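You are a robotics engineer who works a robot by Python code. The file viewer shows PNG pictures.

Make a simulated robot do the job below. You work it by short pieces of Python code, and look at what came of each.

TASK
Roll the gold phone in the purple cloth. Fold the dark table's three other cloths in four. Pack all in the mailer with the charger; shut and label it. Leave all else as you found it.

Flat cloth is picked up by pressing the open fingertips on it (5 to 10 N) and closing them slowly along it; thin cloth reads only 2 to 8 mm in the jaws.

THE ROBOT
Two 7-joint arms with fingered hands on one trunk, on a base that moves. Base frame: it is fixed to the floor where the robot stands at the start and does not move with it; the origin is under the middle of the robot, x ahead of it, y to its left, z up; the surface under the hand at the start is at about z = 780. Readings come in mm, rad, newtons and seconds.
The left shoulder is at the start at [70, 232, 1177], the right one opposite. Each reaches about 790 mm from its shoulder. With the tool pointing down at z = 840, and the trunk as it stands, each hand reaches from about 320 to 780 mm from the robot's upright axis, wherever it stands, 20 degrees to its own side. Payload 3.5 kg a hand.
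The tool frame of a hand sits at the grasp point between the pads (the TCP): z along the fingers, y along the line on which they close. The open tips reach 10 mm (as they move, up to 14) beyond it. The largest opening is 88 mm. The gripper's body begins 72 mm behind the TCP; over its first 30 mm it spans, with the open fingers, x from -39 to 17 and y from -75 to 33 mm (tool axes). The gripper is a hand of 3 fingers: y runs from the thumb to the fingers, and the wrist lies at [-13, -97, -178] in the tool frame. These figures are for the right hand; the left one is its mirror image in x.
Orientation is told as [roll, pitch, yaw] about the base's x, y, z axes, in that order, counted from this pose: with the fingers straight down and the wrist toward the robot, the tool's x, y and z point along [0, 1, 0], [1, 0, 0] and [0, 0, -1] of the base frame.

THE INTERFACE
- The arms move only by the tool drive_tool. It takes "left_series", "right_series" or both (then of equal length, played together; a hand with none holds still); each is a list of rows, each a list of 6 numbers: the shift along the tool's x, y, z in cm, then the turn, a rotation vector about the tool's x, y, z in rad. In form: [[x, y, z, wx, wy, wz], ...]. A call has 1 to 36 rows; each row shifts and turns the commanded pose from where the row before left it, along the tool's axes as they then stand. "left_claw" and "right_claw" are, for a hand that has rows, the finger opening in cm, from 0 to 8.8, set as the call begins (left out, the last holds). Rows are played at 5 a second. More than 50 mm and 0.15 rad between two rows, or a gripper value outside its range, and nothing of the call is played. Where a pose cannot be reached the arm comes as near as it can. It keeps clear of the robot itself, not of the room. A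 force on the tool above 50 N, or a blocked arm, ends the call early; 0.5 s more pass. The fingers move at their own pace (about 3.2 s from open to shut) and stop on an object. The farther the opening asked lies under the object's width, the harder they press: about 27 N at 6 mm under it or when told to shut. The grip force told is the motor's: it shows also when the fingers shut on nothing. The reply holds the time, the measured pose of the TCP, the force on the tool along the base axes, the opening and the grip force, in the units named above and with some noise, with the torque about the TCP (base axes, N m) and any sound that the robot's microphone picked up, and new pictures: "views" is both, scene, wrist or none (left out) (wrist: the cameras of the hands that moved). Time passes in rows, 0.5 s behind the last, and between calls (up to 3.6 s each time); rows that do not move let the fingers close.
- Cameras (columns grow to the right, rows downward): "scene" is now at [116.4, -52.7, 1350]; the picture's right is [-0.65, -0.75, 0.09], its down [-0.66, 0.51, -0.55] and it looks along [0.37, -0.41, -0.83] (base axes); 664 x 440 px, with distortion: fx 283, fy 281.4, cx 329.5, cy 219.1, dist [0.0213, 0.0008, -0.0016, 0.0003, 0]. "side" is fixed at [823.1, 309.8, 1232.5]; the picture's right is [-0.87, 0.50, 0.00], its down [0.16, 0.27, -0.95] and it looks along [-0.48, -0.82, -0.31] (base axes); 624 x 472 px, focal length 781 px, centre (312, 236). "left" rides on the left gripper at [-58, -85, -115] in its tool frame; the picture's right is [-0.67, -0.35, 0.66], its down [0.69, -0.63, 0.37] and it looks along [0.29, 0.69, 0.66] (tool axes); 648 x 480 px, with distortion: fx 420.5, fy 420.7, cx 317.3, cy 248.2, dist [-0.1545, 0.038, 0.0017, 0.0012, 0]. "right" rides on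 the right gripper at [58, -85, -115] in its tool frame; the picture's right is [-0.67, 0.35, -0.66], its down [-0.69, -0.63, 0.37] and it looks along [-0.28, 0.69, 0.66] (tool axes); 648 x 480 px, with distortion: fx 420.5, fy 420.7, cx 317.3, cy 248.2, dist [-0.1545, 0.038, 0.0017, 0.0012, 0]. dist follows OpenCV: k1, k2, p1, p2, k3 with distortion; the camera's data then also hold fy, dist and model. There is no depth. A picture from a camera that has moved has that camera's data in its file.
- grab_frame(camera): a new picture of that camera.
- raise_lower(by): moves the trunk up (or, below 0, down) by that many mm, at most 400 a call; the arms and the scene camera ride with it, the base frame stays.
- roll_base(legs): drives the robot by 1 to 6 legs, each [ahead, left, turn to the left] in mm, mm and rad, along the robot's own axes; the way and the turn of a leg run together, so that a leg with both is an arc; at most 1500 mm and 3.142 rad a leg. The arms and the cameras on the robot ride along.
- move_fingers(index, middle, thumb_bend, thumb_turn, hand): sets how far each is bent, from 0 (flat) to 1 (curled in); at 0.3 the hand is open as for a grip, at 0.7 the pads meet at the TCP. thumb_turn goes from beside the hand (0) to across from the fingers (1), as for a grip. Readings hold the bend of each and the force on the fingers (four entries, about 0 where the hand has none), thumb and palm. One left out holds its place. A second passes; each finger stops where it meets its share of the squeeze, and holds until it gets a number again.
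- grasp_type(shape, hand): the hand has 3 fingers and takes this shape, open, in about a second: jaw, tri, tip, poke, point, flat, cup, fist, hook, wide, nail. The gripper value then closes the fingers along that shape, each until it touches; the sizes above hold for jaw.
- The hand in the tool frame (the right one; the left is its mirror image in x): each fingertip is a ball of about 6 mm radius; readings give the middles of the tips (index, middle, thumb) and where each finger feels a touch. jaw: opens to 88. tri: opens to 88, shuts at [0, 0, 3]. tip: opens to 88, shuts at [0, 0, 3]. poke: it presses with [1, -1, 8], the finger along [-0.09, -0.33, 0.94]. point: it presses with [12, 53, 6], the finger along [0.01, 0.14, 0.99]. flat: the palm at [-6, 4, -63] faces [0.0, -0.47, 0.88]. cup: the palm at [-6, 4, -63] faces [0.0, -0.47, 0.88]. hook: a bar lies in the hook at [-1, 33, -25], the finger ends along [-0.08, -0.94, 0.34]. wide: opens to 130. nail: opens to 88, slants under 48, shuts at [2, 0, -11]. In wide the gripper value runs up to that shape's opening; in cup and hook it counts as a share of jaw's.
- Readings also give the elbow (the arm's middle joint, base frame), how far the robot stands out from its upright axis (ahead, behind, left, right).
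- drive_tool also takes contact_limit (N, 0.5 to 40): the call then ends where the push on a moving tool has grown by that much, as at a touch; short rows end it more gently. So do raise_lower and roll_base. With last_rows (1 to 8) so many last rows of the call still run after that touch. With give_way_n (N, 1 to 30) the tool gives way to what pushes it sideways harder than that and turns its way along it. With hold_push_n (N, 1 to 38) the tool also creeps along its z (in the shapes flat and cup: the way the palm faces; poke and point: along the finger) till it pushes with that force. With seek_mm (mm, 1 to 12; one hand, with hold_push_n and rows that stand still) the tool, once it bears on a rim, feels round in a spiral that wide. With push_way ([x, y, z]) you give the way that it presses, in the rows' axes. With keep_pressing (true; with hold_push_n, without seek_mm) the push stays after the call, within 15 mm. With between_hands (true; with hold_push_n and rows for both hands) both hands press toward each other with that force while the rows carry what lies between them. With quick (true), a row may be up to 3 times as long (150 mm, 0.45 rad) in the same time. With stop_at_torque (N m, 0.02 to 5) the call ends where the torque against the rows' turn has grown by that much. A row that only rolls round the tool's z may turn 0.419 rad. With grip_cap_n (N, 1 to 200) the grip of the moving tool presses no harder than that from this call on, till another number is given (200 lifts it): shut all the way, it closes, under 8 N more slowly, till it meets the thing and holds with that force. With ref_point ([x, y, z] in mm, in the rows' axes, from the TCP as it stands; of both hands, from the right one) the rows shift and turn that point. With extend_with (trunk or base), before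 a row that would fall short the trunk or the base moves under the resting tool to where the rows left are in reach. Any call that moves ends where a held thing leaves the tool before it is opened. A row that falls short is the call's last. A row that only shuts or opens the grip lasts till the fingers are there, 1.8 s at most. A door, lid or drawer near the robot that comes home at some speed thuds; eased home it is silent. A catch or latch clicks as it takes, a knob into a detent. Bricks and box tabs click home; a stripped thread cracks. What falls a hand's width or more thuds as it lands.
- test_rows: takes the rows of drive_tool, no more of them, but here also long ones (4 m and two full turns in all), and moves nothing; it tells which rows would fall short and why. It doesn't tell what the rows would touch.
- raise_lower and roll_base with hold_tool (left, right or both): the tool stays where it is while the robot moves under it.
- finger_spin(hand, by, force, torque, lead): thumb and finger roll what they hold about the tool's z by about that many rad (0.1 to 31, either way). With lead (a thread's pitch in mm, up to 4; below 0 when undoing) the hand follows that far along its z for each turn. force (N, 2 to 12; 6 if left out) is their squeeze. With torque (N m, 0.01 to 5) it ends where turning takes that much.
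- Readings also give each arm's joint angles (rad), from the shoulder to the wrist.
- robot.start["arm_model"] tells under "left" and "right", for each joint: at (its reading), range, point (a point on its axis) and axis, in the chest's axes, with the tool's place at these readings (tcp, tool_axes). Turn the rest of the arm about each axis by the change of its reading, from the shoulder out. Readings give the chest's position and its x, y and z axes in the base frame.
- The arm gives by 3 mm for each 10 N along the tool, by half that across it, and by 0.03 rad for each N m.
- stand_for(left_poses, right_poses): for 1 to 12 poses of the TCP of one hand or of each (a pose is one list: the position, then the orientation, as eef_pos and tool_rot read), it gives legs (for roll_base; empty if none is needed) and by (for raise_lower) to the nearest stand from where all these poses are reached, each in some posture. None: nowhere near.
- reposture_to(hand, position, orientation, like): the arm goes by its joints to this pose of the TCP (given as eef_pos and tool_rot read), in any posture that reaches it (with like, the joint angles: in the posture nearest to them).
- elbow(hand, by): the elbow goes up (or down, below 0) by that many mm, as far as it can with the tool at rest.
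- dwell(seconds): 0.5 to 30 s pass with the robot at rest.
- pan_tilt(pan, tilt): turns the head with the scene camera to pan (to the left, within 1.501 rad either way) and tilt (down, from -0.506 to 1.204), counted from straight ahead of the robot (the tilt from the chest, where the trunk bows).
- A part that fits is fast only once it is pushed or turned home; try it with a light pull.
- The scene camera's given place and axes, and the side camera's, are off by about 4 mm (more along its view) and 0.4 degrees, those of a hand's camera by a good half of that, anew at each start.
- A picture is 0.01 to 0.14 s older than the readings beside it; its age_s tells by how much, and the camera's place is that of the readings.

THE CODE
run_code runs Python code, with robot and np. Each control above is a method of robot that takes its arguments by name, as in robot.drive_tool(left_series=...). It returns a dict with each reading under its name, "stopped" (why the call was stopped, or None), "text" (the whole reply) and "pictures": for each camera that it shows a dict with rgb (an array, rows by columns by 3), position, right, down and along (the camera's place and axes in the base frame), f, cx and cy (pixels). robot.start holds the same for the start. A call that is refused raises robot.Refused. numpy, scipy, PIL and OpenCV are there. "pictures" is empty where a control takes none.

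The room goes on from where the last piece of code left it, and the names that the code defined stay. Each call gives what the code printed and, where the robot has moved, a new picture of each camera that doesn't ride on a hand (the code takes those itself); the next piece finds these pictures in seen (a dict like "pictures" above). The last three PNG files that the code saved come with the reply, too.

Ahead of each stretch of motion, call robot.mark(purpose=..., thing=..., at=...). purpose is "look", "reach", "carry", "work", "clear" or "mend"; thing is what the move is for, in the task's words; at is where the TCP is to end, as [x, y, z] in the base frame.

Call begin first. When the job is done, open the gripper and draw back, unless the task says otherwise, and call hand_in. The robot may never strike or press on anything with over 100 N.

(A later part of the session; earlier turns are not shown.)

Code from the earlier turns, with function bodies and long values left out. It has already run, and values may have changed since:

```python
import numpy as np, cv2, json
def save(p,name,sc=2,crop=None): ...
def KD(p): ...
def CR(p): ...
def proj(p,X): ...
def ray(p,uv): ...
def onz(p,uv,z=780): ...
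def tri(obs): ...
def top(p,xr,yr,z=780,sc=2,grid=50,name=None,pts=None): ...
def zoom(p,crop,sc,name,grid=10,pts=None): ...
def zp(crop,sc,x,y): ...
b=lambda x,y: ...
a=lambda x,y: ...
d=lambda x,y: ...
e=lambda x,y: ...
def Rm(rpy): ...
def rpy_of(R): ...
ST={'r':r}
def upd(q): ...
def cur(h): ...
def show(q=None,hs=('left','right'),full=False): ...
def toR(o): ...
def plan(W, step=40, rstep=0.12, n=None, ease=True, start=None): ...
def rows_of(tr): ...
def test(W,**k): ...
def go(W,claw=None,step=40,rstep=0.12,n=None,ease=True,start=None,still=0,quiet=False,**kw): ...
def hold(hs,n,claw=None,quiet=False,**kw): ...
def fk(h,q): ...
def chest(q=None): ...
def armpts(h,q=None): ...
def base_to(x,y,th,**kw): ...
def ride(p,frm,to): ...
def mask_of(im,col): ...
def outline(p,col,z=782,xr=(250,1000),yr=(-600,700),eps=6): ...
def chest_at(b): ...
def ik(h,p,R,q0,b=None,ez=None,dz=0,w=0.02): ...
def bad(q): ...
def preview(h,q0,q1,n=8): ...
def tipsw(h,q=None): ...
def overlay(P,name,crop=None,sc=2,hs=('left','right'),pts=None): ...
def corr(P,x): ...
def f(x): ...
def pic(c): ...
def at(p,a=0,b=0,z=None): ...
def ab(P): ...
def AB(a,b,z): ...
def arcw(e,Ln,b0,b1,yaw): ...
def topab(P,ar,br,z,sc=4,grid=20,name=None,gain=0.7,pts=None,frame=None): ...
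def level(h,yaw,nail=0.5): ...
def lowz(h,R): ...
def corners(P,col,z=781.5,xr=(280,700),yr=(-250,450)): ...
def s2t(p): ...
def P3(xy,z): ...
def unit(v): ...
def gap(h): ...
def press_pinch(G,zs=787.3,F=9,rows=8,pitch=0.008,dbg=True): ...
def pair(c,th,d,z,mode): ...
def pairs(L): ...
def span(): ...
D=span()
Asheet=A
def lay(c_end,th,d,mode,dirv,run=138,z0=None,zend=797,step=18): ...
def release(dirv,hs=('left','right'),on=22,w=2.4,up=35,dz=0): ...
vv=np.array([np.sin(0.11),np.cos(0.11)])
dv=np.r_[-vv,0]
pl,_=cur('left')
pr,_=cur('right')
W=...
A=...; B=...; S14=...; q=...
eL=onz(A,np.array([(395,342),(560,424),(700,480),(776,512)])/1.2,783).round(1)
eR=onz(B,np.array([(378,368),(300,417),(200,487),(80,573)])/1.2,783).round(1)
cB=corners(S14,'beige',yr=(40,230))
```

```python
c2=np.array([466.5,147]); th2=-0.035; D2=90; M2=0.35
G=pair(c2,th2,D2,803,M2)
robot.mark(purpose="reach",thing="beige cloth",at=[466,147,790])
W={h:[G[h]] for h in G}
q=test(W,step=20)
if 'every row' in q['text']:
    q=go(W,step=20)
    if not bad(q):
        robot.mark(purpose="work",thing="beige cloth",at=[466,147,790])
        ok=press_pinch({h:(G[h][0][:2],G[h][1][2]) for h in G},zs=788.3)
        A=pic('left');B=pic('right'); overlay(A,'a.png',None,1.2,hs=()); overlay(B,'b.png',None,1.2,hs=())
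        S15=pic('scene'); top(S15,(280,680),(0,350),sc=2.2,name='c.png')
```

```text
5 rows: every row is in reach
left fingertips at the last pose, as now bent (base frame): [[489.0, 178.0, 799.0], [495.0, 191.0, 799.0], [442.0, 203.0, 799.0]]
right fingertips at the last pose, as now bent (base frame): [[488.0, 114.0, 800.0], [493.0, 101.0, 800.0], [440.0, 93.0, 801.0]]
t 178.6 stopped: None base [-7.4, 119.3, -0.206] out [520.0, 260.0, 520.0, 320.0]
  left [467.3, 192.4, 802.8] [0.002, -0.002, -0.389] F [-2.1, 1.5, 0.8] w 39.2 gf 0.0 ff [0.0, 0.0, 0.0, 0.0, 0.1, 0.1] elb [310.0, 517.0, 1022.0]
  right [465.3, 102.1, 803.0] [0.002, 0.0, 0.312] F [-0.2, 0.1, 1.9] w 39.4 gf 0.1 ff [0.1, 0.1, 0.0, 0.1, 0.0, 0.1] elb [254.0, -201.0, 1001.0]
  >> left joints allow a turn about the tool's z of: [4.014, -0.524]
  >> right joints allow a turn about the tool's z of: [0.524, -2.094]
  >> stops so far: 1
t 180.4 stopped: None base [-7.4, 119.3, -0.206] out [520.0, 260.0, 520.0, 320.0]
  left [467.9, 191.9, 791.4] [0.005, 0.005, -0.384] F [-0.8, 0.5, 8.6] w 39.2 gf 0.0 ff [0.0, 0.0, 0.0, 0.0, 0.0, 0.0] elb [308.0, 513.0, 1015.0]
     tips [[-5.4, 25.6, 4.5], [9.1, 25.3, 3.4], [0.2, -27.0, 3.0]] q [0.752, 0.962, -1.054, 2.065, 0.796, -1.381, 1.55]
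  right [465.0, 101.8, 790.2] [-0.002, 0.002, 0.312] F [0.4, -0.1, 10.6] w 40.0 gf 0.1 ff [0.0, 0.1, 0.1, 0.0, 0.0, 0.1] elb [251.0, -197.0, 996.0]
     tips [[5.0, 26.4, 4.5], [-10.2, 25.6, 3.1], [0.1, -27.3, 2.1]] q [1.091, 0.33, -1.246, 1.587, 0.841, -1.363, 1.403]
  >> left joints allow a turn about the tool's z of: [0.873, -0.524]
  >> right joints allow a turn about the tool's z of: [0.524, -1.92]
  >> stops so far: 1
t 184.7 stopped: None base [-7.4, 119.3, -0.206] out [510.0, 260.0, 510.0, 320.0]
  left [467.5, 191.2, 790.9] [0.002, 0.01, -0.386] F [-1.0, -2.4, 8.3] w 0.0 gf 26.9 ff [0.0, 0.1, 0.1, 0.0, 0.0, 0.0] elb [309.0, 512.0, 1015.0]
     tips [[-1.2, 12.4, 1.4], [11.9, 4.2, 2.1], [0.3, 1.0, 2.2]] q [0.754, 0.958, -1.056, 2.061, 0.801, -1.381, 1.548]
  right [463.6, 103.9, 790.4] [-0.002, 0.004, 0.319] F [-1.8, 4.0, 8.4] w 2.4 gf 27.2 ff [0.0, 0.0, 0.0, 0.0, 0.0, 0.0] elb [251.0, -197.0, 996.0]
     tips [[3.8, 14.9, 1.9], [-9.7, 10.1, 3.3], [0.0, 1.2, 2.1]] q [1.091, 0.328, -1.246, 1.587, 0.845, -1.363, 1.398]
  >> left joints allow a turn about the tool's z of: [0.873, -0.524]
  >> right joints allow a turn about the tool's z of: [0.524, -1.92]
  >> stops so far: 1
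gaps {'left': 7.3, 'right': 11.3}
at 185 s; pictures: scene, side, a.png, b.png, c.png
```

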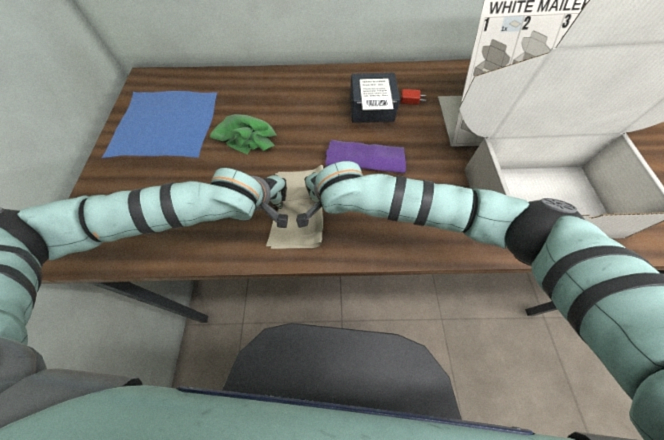

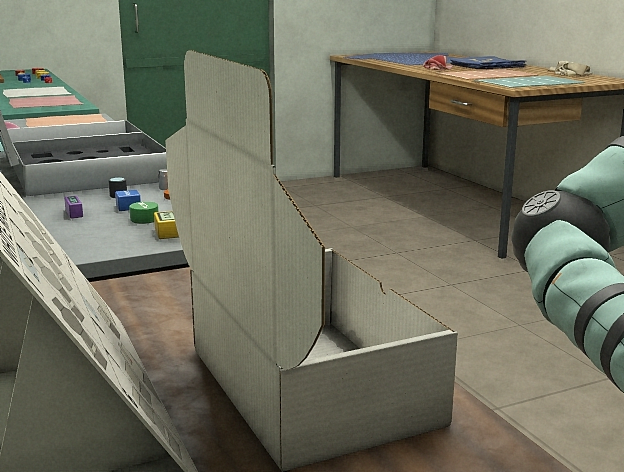

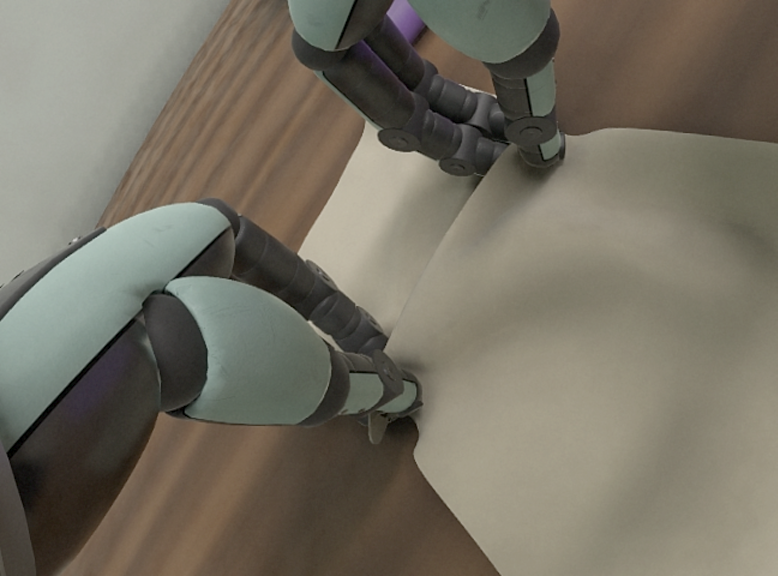

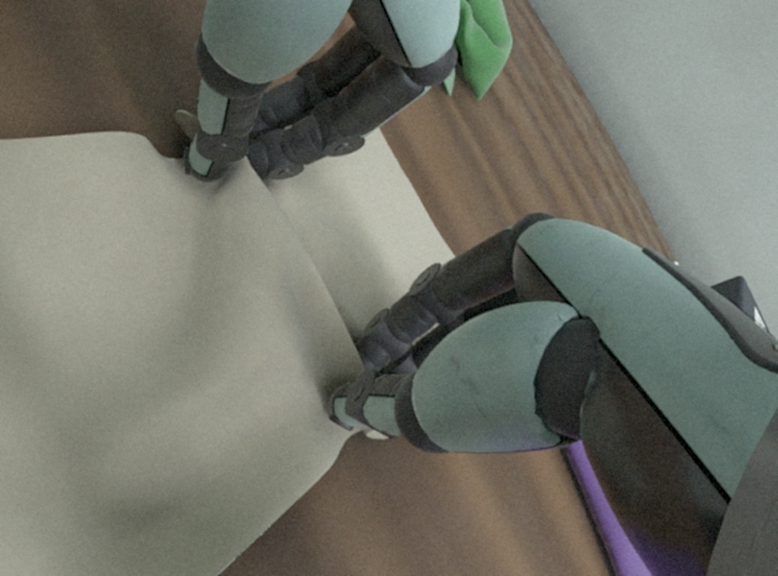

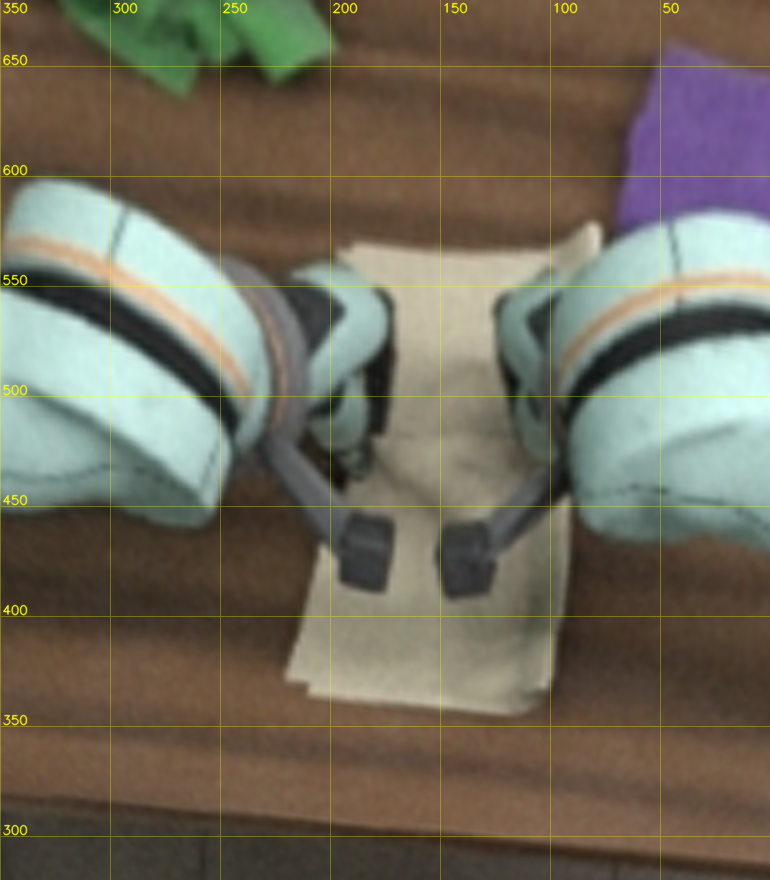

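```python
uu=np.array([np.cos(-0.087),np.sin(-0.087)]); vt=np.array([-uu[1],uu[0]])
PK1=np.array([470,-115.]); D2=94
robot.mark(purpose="work",thing="beige cloth",at=list(P3(PK1-uu*138,912)))
W=pairs([((466,147),-0.035,D2,860,M2),((455,120),-0.05,D2,912,M2),(PK1-uu*138,-0.087,D2,914,M2)])
q=test(W,step=25)
if 'every row' in q['text']:
    q=go(W,step=25); print(gap('left'),gap('right'))
    A=pic('left');B=pic('right'); overlay(A,'a.png',None,1.2,hs=()); overlay(B,'b.png',None,1.2,hs=())
```

```text
19 rows: every row is in reach
left fingertips at the last pose, as now bent (base frame): [[348.0, -62.0, 908.0], [346.0, -46.0, 908.0], [339.0, -56.0, 908.0]]
right fingertips at the last pose, as now bent (base frame): [[343.0, -144.0, 909.0], [342.0, -159.0, 907.0], [330.0, -151.0, 909.0]]
t 188.9 stopped: None base [-7.4, 119.3, -0.206] out [430.0, 260.0, 300.0, 570.0]
  left [337.8, -57.9, 910.6] [0.0, 0.004, -0.438] F [0.0, -2.8, 3.2] w 0.0 gf 27.0 ff [0.1, 0.0, 0.0, 0.1, 0.1, 0.0] elb [373.0, 254.0, 1046.0]
  right [328.3, -152.6, 911.3] [-0.002, 0.003, 0.262] F [1.3, 3.5, 0.4] w 0.8 gf 26.7 ff [0.0, 0.0, 0.0, 0.0, 0.0, 0.0] elb [67.0, -418.0, 1118.0]
  >> left joints allow a turn about the tool's z of: [3.316, -0.349]
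  >> right joints allow a turn about the tool's z of: [0.698, -4.189]
  >> stops so far: 1
0.8 5.9
at 189 s; pictures: scene, side, a.png, b.png
```

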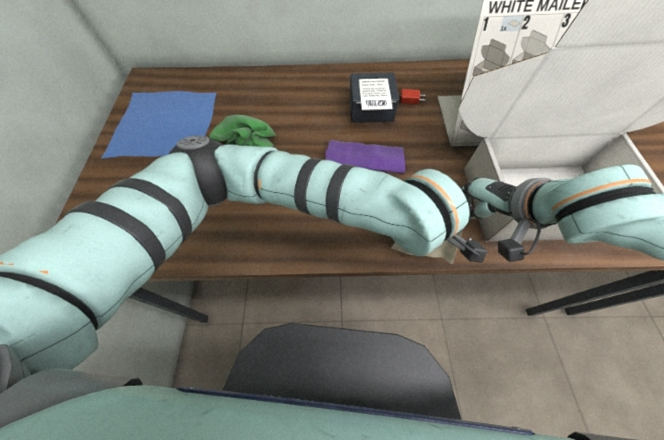

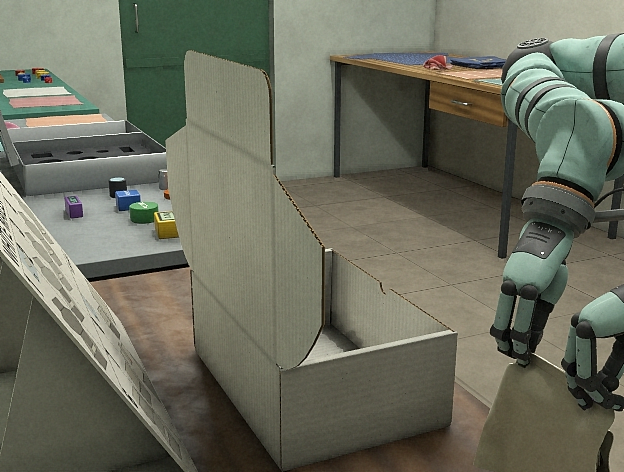

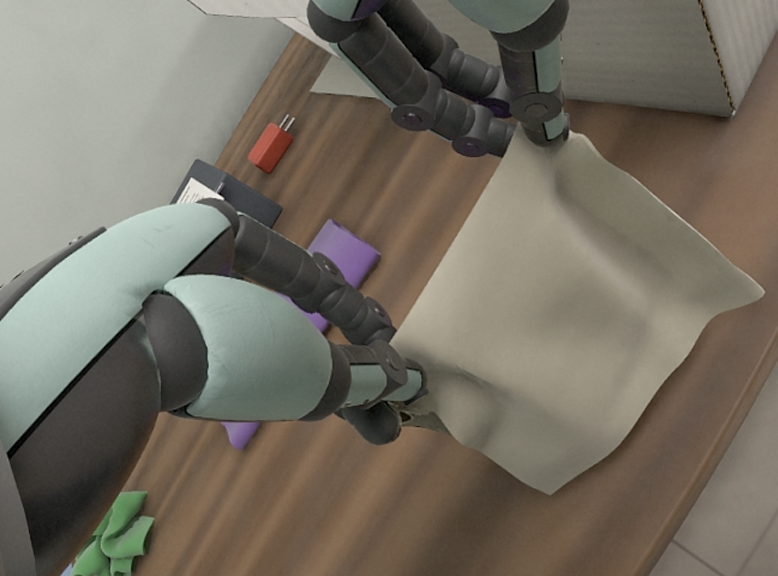

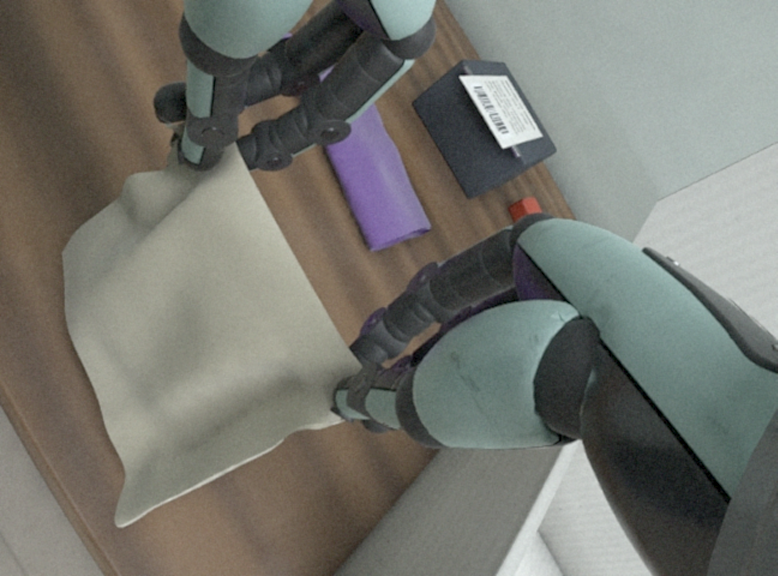

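```python
robot.mark(purpose="work",thing="beige cloth",at=list(P3(PK1,798)))
W=lay(PK1,-0.087,89,M2,uu,zend=799)
q=test(W,step=18)
if 'every row' in q['text']:
    q=go(W,step=18)
    A=pic('left');B=pic('right'); overlay(A,'a.png',None,1.2,hs=())
    robot.mark(purpose="clear",thing="beige cloth",at=list(P3(PK1+uu*28,835)))
    q=release(uu,on=20,w=2.4,dz=1)
    A=pic('left');B=pic('right'); overlay(A,'b.png',None,1.2,hs=()); overlay(B,'c.png',None,1.2,hs=())
```

```text
12 rows: every row is in reach
left fingertips at the last pose, as now bent (base frame): [[485.0, -78.0, 795.0], [471.0, -57.0, 801.0], [475.0, -73.0, 796.0]]
right fingertips at the last pose, as now bent (base frame): [[479.0, -150.0, 797.0], [474.0, -167.0, 797.0], [470.0, -157.0, 798.0]]
t 193.0 stopped: None base [-7.4, 119.3, -0.206] out [570.0, 260.0, 310.0, 510.0]
  left [473.6, -68.1, 798.0] [0.002, -0.002, -0.438] F [-0.9, 0.8, 1.5] w 0.0 gf 27.1 ff [0.0, 0.1, 0.0, 0.1, 0.1, 0.0] elb [367.0, 269.0, 1023.0]
  right [467.0, -158.7, 798.6] [-0.002, 0.005, 0.26] F [-1.2, 0.5, 1.2] w 0.8 gf 27.4 ff [0.0, 0.0, 0.1, 0.1, 0.1, 0.0] elb [145.0, -360.0, 1029.0]
  >> left joints allow a turn about the tool's z of: [1.745, -0.524]
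  >> right joints allow a turn about the tool's z of: [0.524, -4.189]
  >> stops so far: 1
t 195.4 stopped: None base [-7.4, 119.3, -0.206] out [600.0, 260.0, 310.0, 510.0]
  left [500.5, -69.9, 834.3] [0.002, -0.002, -0.438] F [-0.9, 1.4, -1.1] w 25.6 gf 0.1 ff [0.0, 0.0, 0.1, 0.1, 0.1, 0.0] elb [376.0, 268.0, 1043.0]
  right [492.9, -161.1, 835.0] [-0.002, 0.005, 0.26] F [1.8, -0.2, -1.8] w 25.2 gf 0.0 ff [0.1, 0.0, 0.0, 0.0, 0.0, 0.1] elb [165.0, -358.0, 1048.0]
  >> left joints allow a turn about the tool's z of: [1.745, -0.524]
  >> right joints allow a turn about the tool's z of: [0.524, -2.094]
  >> stops so far: 1
at 195 s; pictures: scene, side, a.png, b.png, c.png
```

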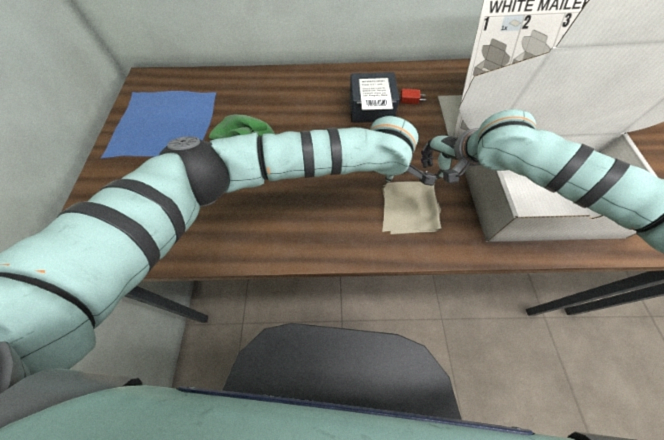

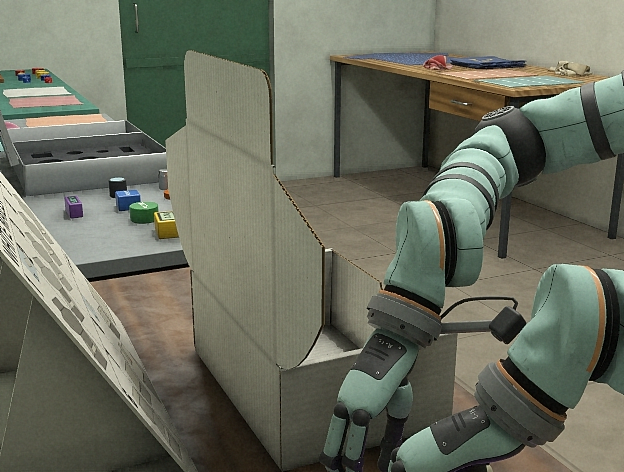

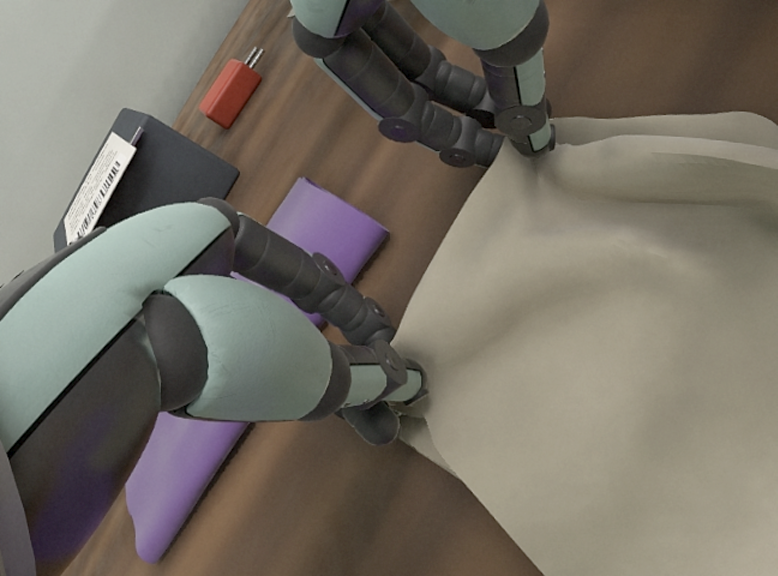

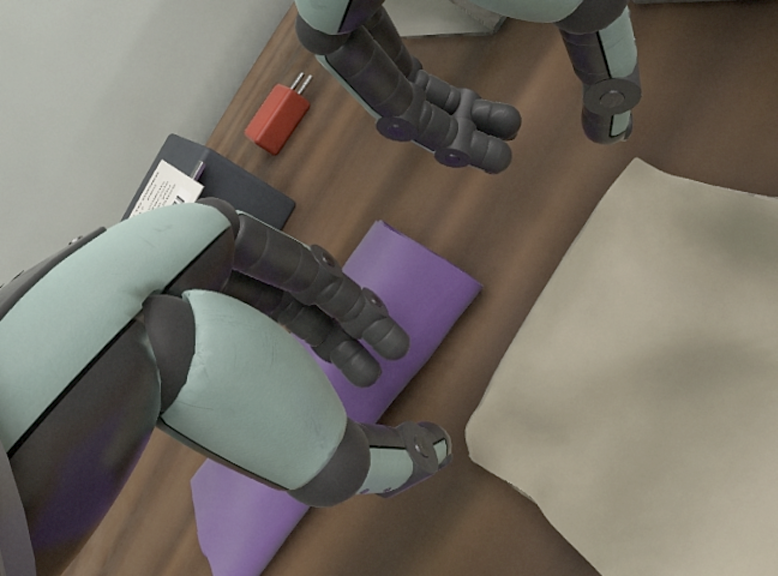

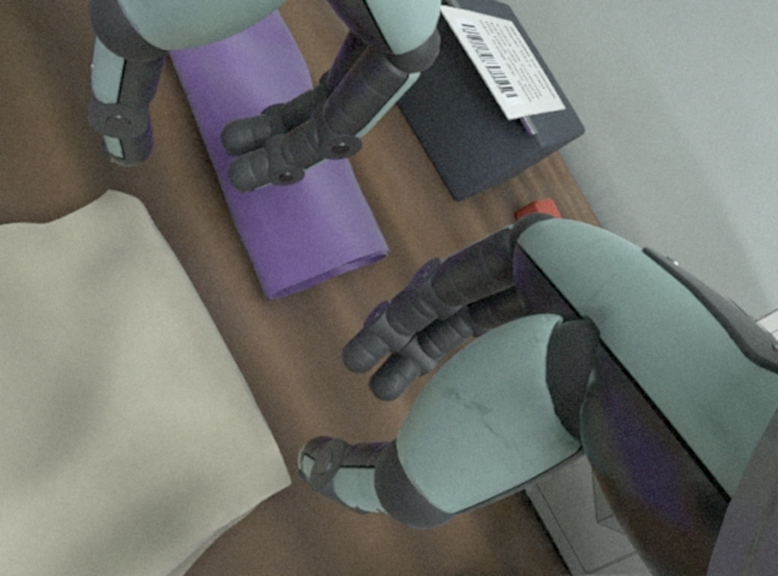

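```python
robot.mark(purpose="reach",thing="green cloth",at=[650,340,880])
pl,_=cur('left'); pr,_=cur('right')
W={'left':[((540,60,890),(0,0,-0.35)),((650,345,885),(0,0,-0.25))],'right':[((455,-130,890),(0,0,0.3)),((430,20,930),(0,0,0.5))]}
q=test(W)
if 'every row' in q['text']:
    q=go(W,claw={'left':4.0})
    A=pic('left'); overlay(A,'a.png',None,2,hs=())
    topab(A,(600,820),(160,400),790,sc=4,name='b.png',frame=(np.array([1.,0,0]),np.array([0,1.,0])))
    S16=pic('scene'); top(S16,(280,700),(-260,150),sc=2.2,name='c.png')
```

```text
14 rows: every row is in reach
left fingertips at the last pose, as now bent (base frame): [[664.0, 336.0, 881.0], [668.0, 350.0, 881.0], [630.0, 350.0, 882.0]]
right fingertips at the last pose, as now bent (base frame): [[443.0, 33.0, 928.0], [449.0, 20.0, 928.0], [413.0, 10.0, 928.0]]
t 199.3 stopped: None base [-7.4, 119.3, -0.206] out [650.0, 260.0, 550.0, 430.0]
  left [648.8, 345.0, 884.1] [-0.005, 0.0, -0.244] F [-1.0, 1.9, 2.2] w 40.2 gf 0.1 ff [0.0, 0.1, 0.0, 0.0, 0.0, 0.1] elb [324.0, 545.0, 1118.0]
  right [429.4, 19.2, 930.1] [0.003, -0.002, 0.503] F [-0.4, 0.8, 0.5] w 25.2 gf 0.0 ff [0.0, 0.0, 0.1, 0.1, 0.1, 0.0] elb [237.0, -303.0, 1075.0]
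  >> left joints allow a turn about the tool's z of: [1.396, -1.745]
  >> right joints allow a turn about the tool's z of: [1.222, -2.443]
  >> stops so far: 1
at 199 s; pictures: scene, side, a.png, b.png, c.png
```

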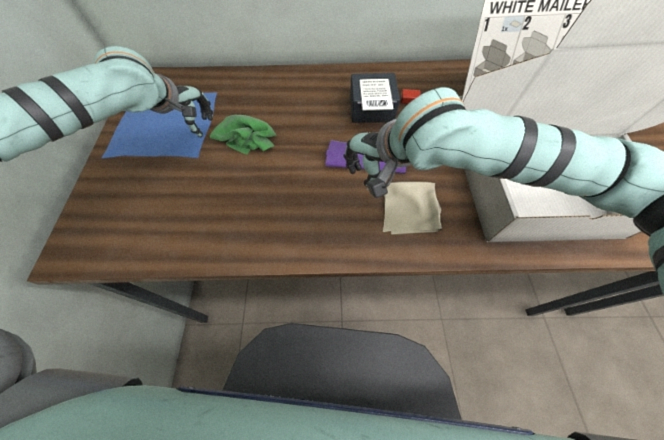

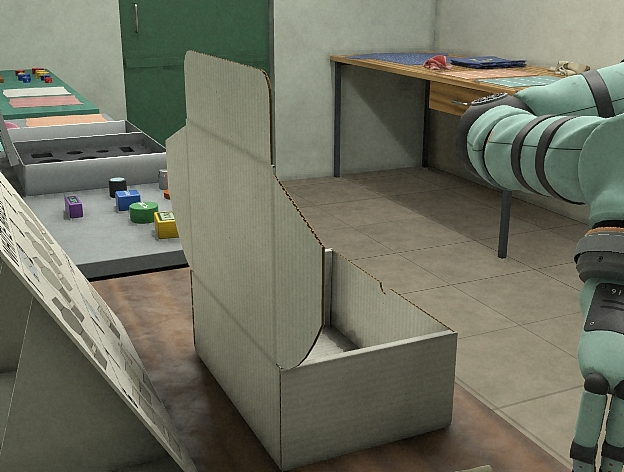

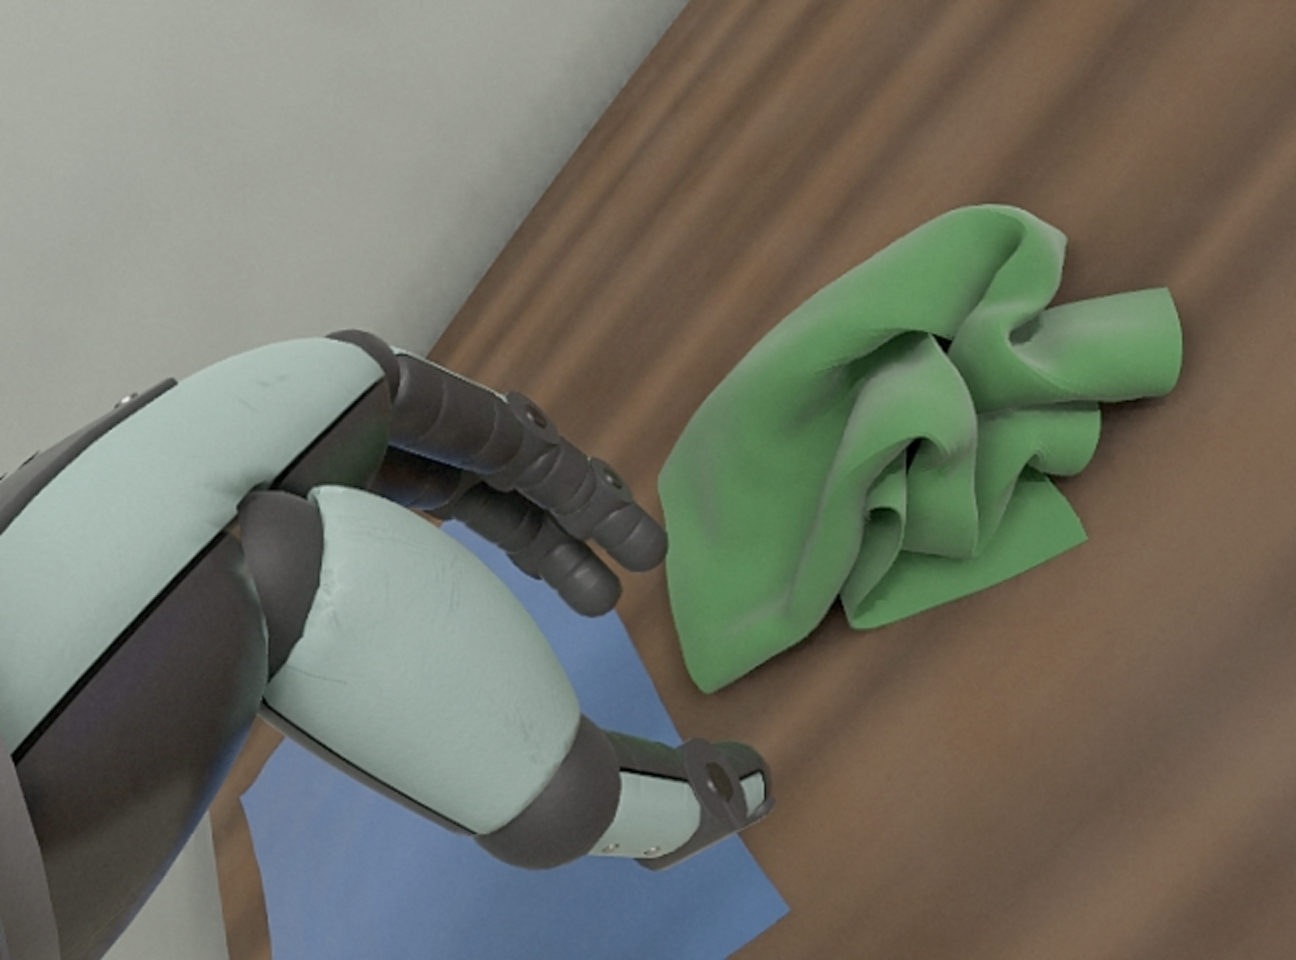

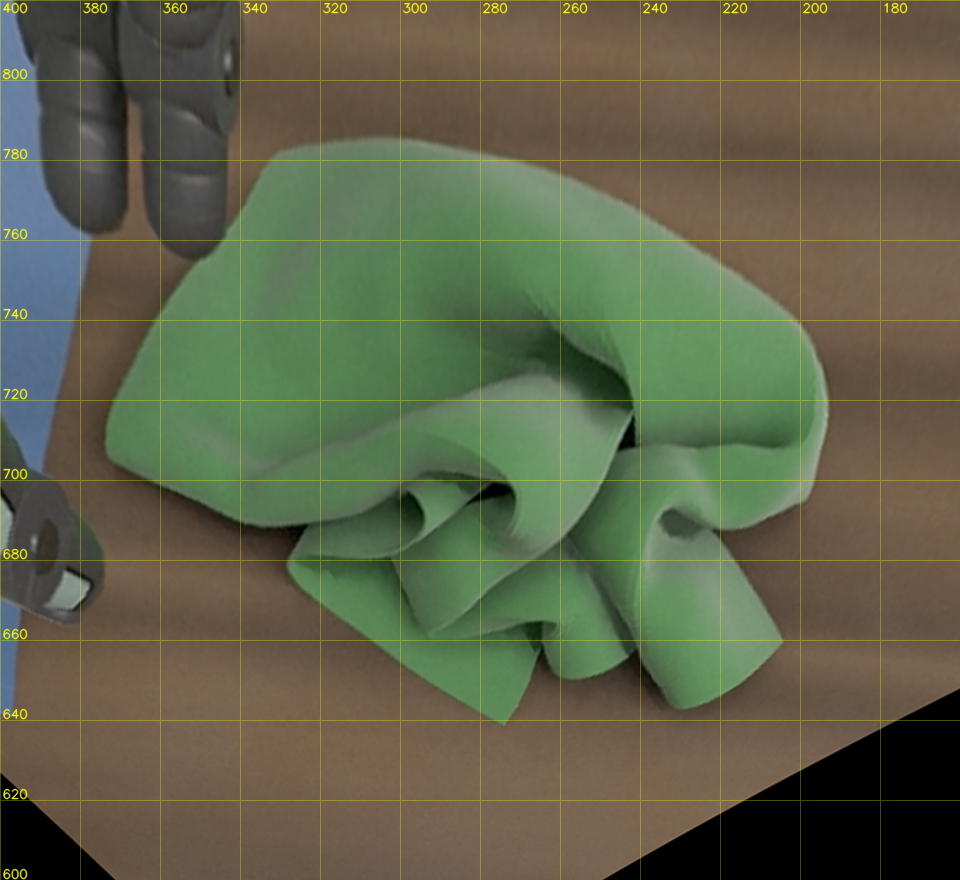

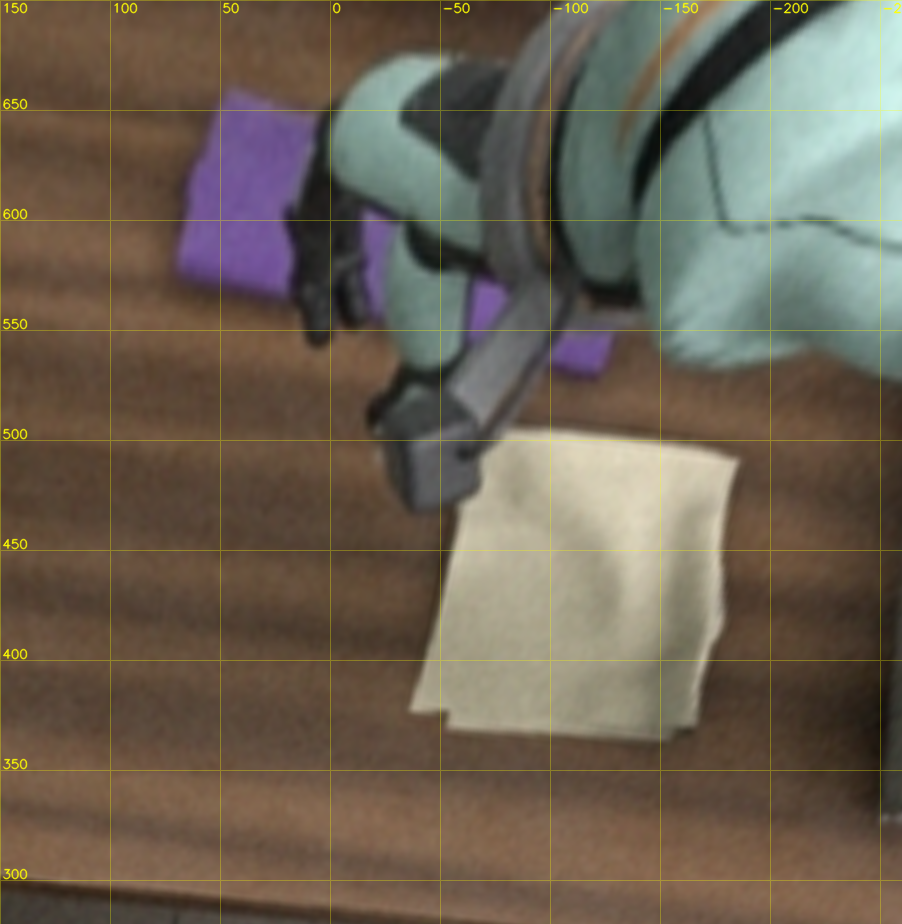

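```python
G1=A
def zoomg(P,crop,sc,name,g=0.75):
    Q=dict(P); im=P['rgb'].astype(float); sub=im[crop[1]:crop[3],crop[0]:crop[2]]; lo,hi=np.percentile(sub,0.5),np.percentile(sub,99.8)
    Q['rgb']=np.clip(255*np.clip((im-lo)/(hi-lo),0,1)**g,0,255).astype(np.uint8); zoom(Q,crop,sc,name)
zoomg(G1,(400,130,600,330),5.5,'a.png')
B=pic('right'); G2=B; u=proj(B,[[690,270,790]])[0]; print(u)
overlay(B,'b.png',None,1.5,hs=())
zoomg(S16,(200,105,290,165),12,'c.png')
```

```text
[278.88602087  71.58054575]
at 199 s; pictures: a.png, b.png, c.png
```

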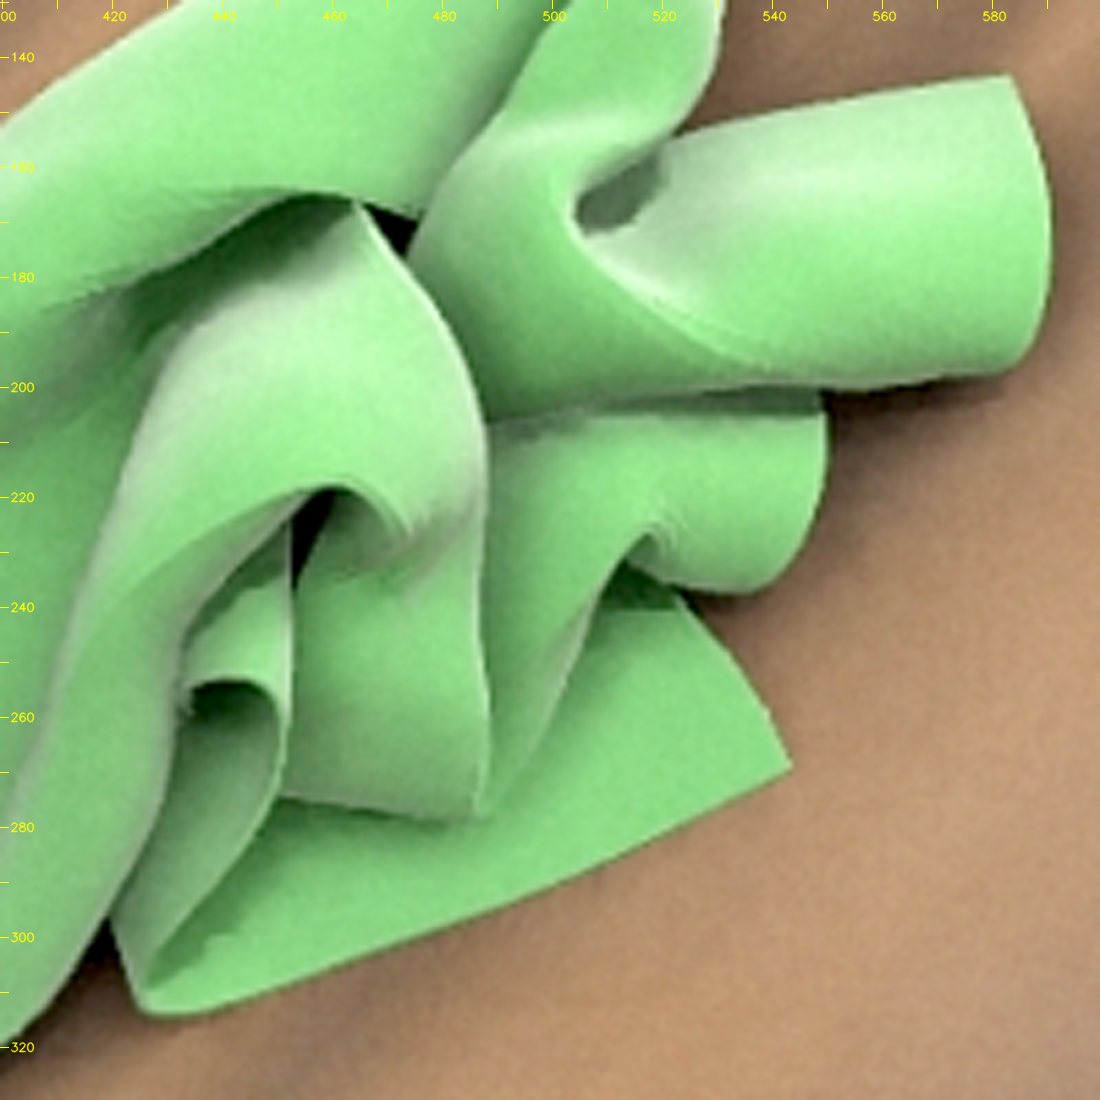

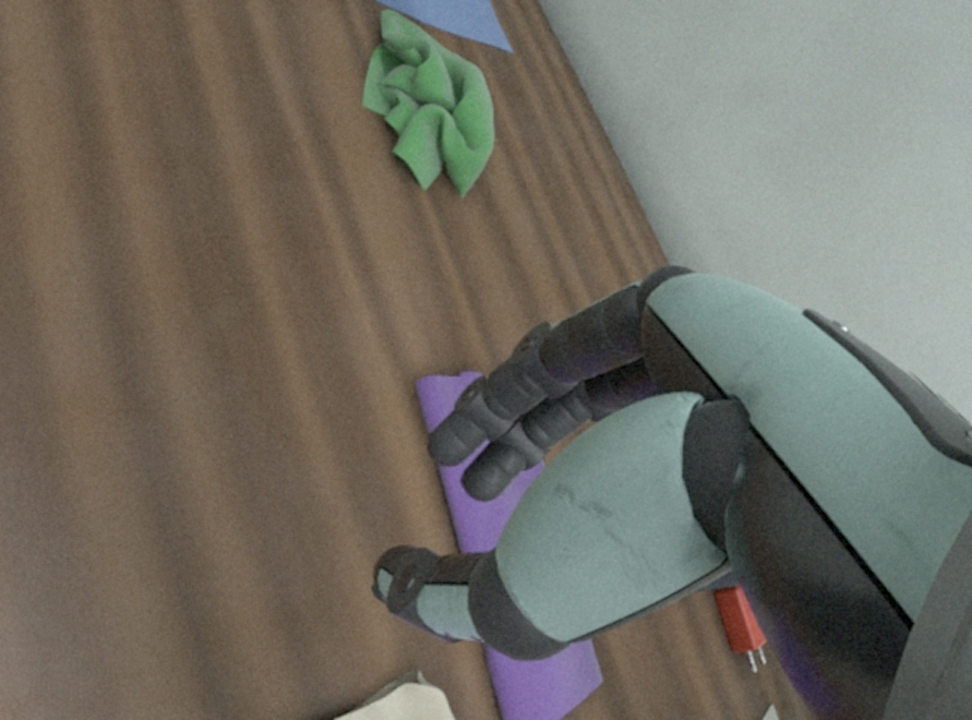

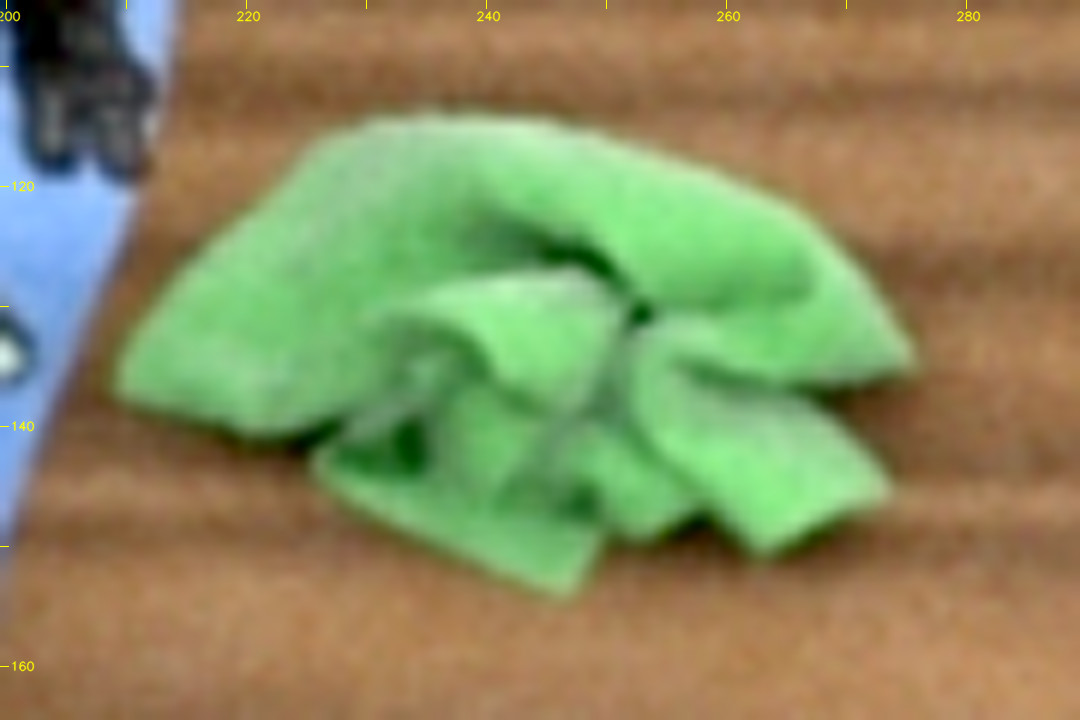

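```python
Ag=onz(G1,[(543.5,269),(470,300),(523,238)],781.5); print(Ag.round(1))
e1=unit((Ag[1]-Ag[0])[:2]); e2=unit((Ag[2]-Ag[0])[:2]); dg=unit(e1+e2); yw=np.arctan2(dg[1],dg[0]); print(e1,e2,dg,yw)
def tcp_for(h,tip_xyz,R,which):
    t=np.array(ST['r'][h+'_fingertips']); t=t[2] if which=='thumb' else (t[0]+t[1])/2 if which=='fingers' else t[0]
    return np.array(tip_xyz,float)-toR(R)@t
Rg=Rm((0,0.12,yw)); tp=tcp_for('left',P3(Ag[0,:2]+dg*15,787.5),Rg,'fingers'); print(tp)
robot.mark(purpose="reach",thing="green cloth",at=list(tp))
q=go({'left':[(tp+np.r_[-dg*10,45],Rg),(tp+[0,0,6],Rg)]},step=25)
q=go({'left':[(tp,Rg)]},n=2,ease=False,still=3,hold_push_n=5,keep_pressing=True)
robot.mark(purpose="work",thing="green cloth",at=list(tp-np.r_[dg*80,0]))
p,_=cur('left')
q=go({'left':[(p-np.r_[dg*80,0],None)]},step=20,hold_push_n=5,push_way=list(cur('left')[1].T@[0,0,-1]))
A=pic('left'); overlay(A,'a.png',None,1.5,hs=()); S=pic('scene'); top(S,(500,820),(130,420),z=785,sc=3,name='b.png'); print(tipsw('left').round())
```

```text
[[642.2 272.6 781.5]
 [665.9 307.8 781.5]
 [661.8 263.3 781.5]]
[0.55897195 0.82918656] [ 0.90352979 -0.42852529] [0.96446234 0.26422034] 0.26739544563729123
[631.96047434 267.78216703 793.73036788]
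t 201.5 stopped: None base [-7.4, 119.3, -0.206] out [650.0, 260.0, 480.0, 430.0]
  left [631.1, 267.5, 798.9] [0.003, 0.12, 0.262] F [-1.1, -0.4, 1.3] w 40.2 gf 0.1 ff [0.0, 0.0, 0.1, 0.0, 0.1, 0.0] elb [363.0, 464.0, 1061.0]
  >> left joints allow a turn about the tool's z of: [1.745, -1.222]
  >> stops so far: 1
t 202.7 stopped: None base [-7.4, 119.3, -0.206] out [650.0, 260.0, 480.0, 430.0]
  left [631.9, 267.9, 793.9] [0.003, 0.119, 0.271] F [-1.7, 1.2, 4.4] w 40.2 gf 0.1 ff [0.0, 0.0, 0.0, 0.0, 0.0, 0.0] elb [363.1, 462.0, 1058.0]
  >> left joints allow a turn about the tool's z of: [1.745, -1.222]
  >> stops so far: 1
t 204.2 stopped: None base [-7.4, 119.3, -0.206] out [580.0, 260.0, 500.0, 430.0]
  left [554.9, 246.8, 793.7] [0.002, 0.117, 0.272] F [1.0, 0.3, 6.5] w 40.8 gf 0.1 ff [0.1, 0.0, 0.0, 0.0, 0.1, 0.1] elb [347.0, 486.0, 1051.0]
  >> left joints allow a turn about the tool's z of: [2.793, -0.698]
  >> stops so far: 1
[[581. 248. 788.]
 [578. 262. 788.]
 [529. 239. 795.]]
at 204 s; pictures: scene, side, a.png, b.png
```

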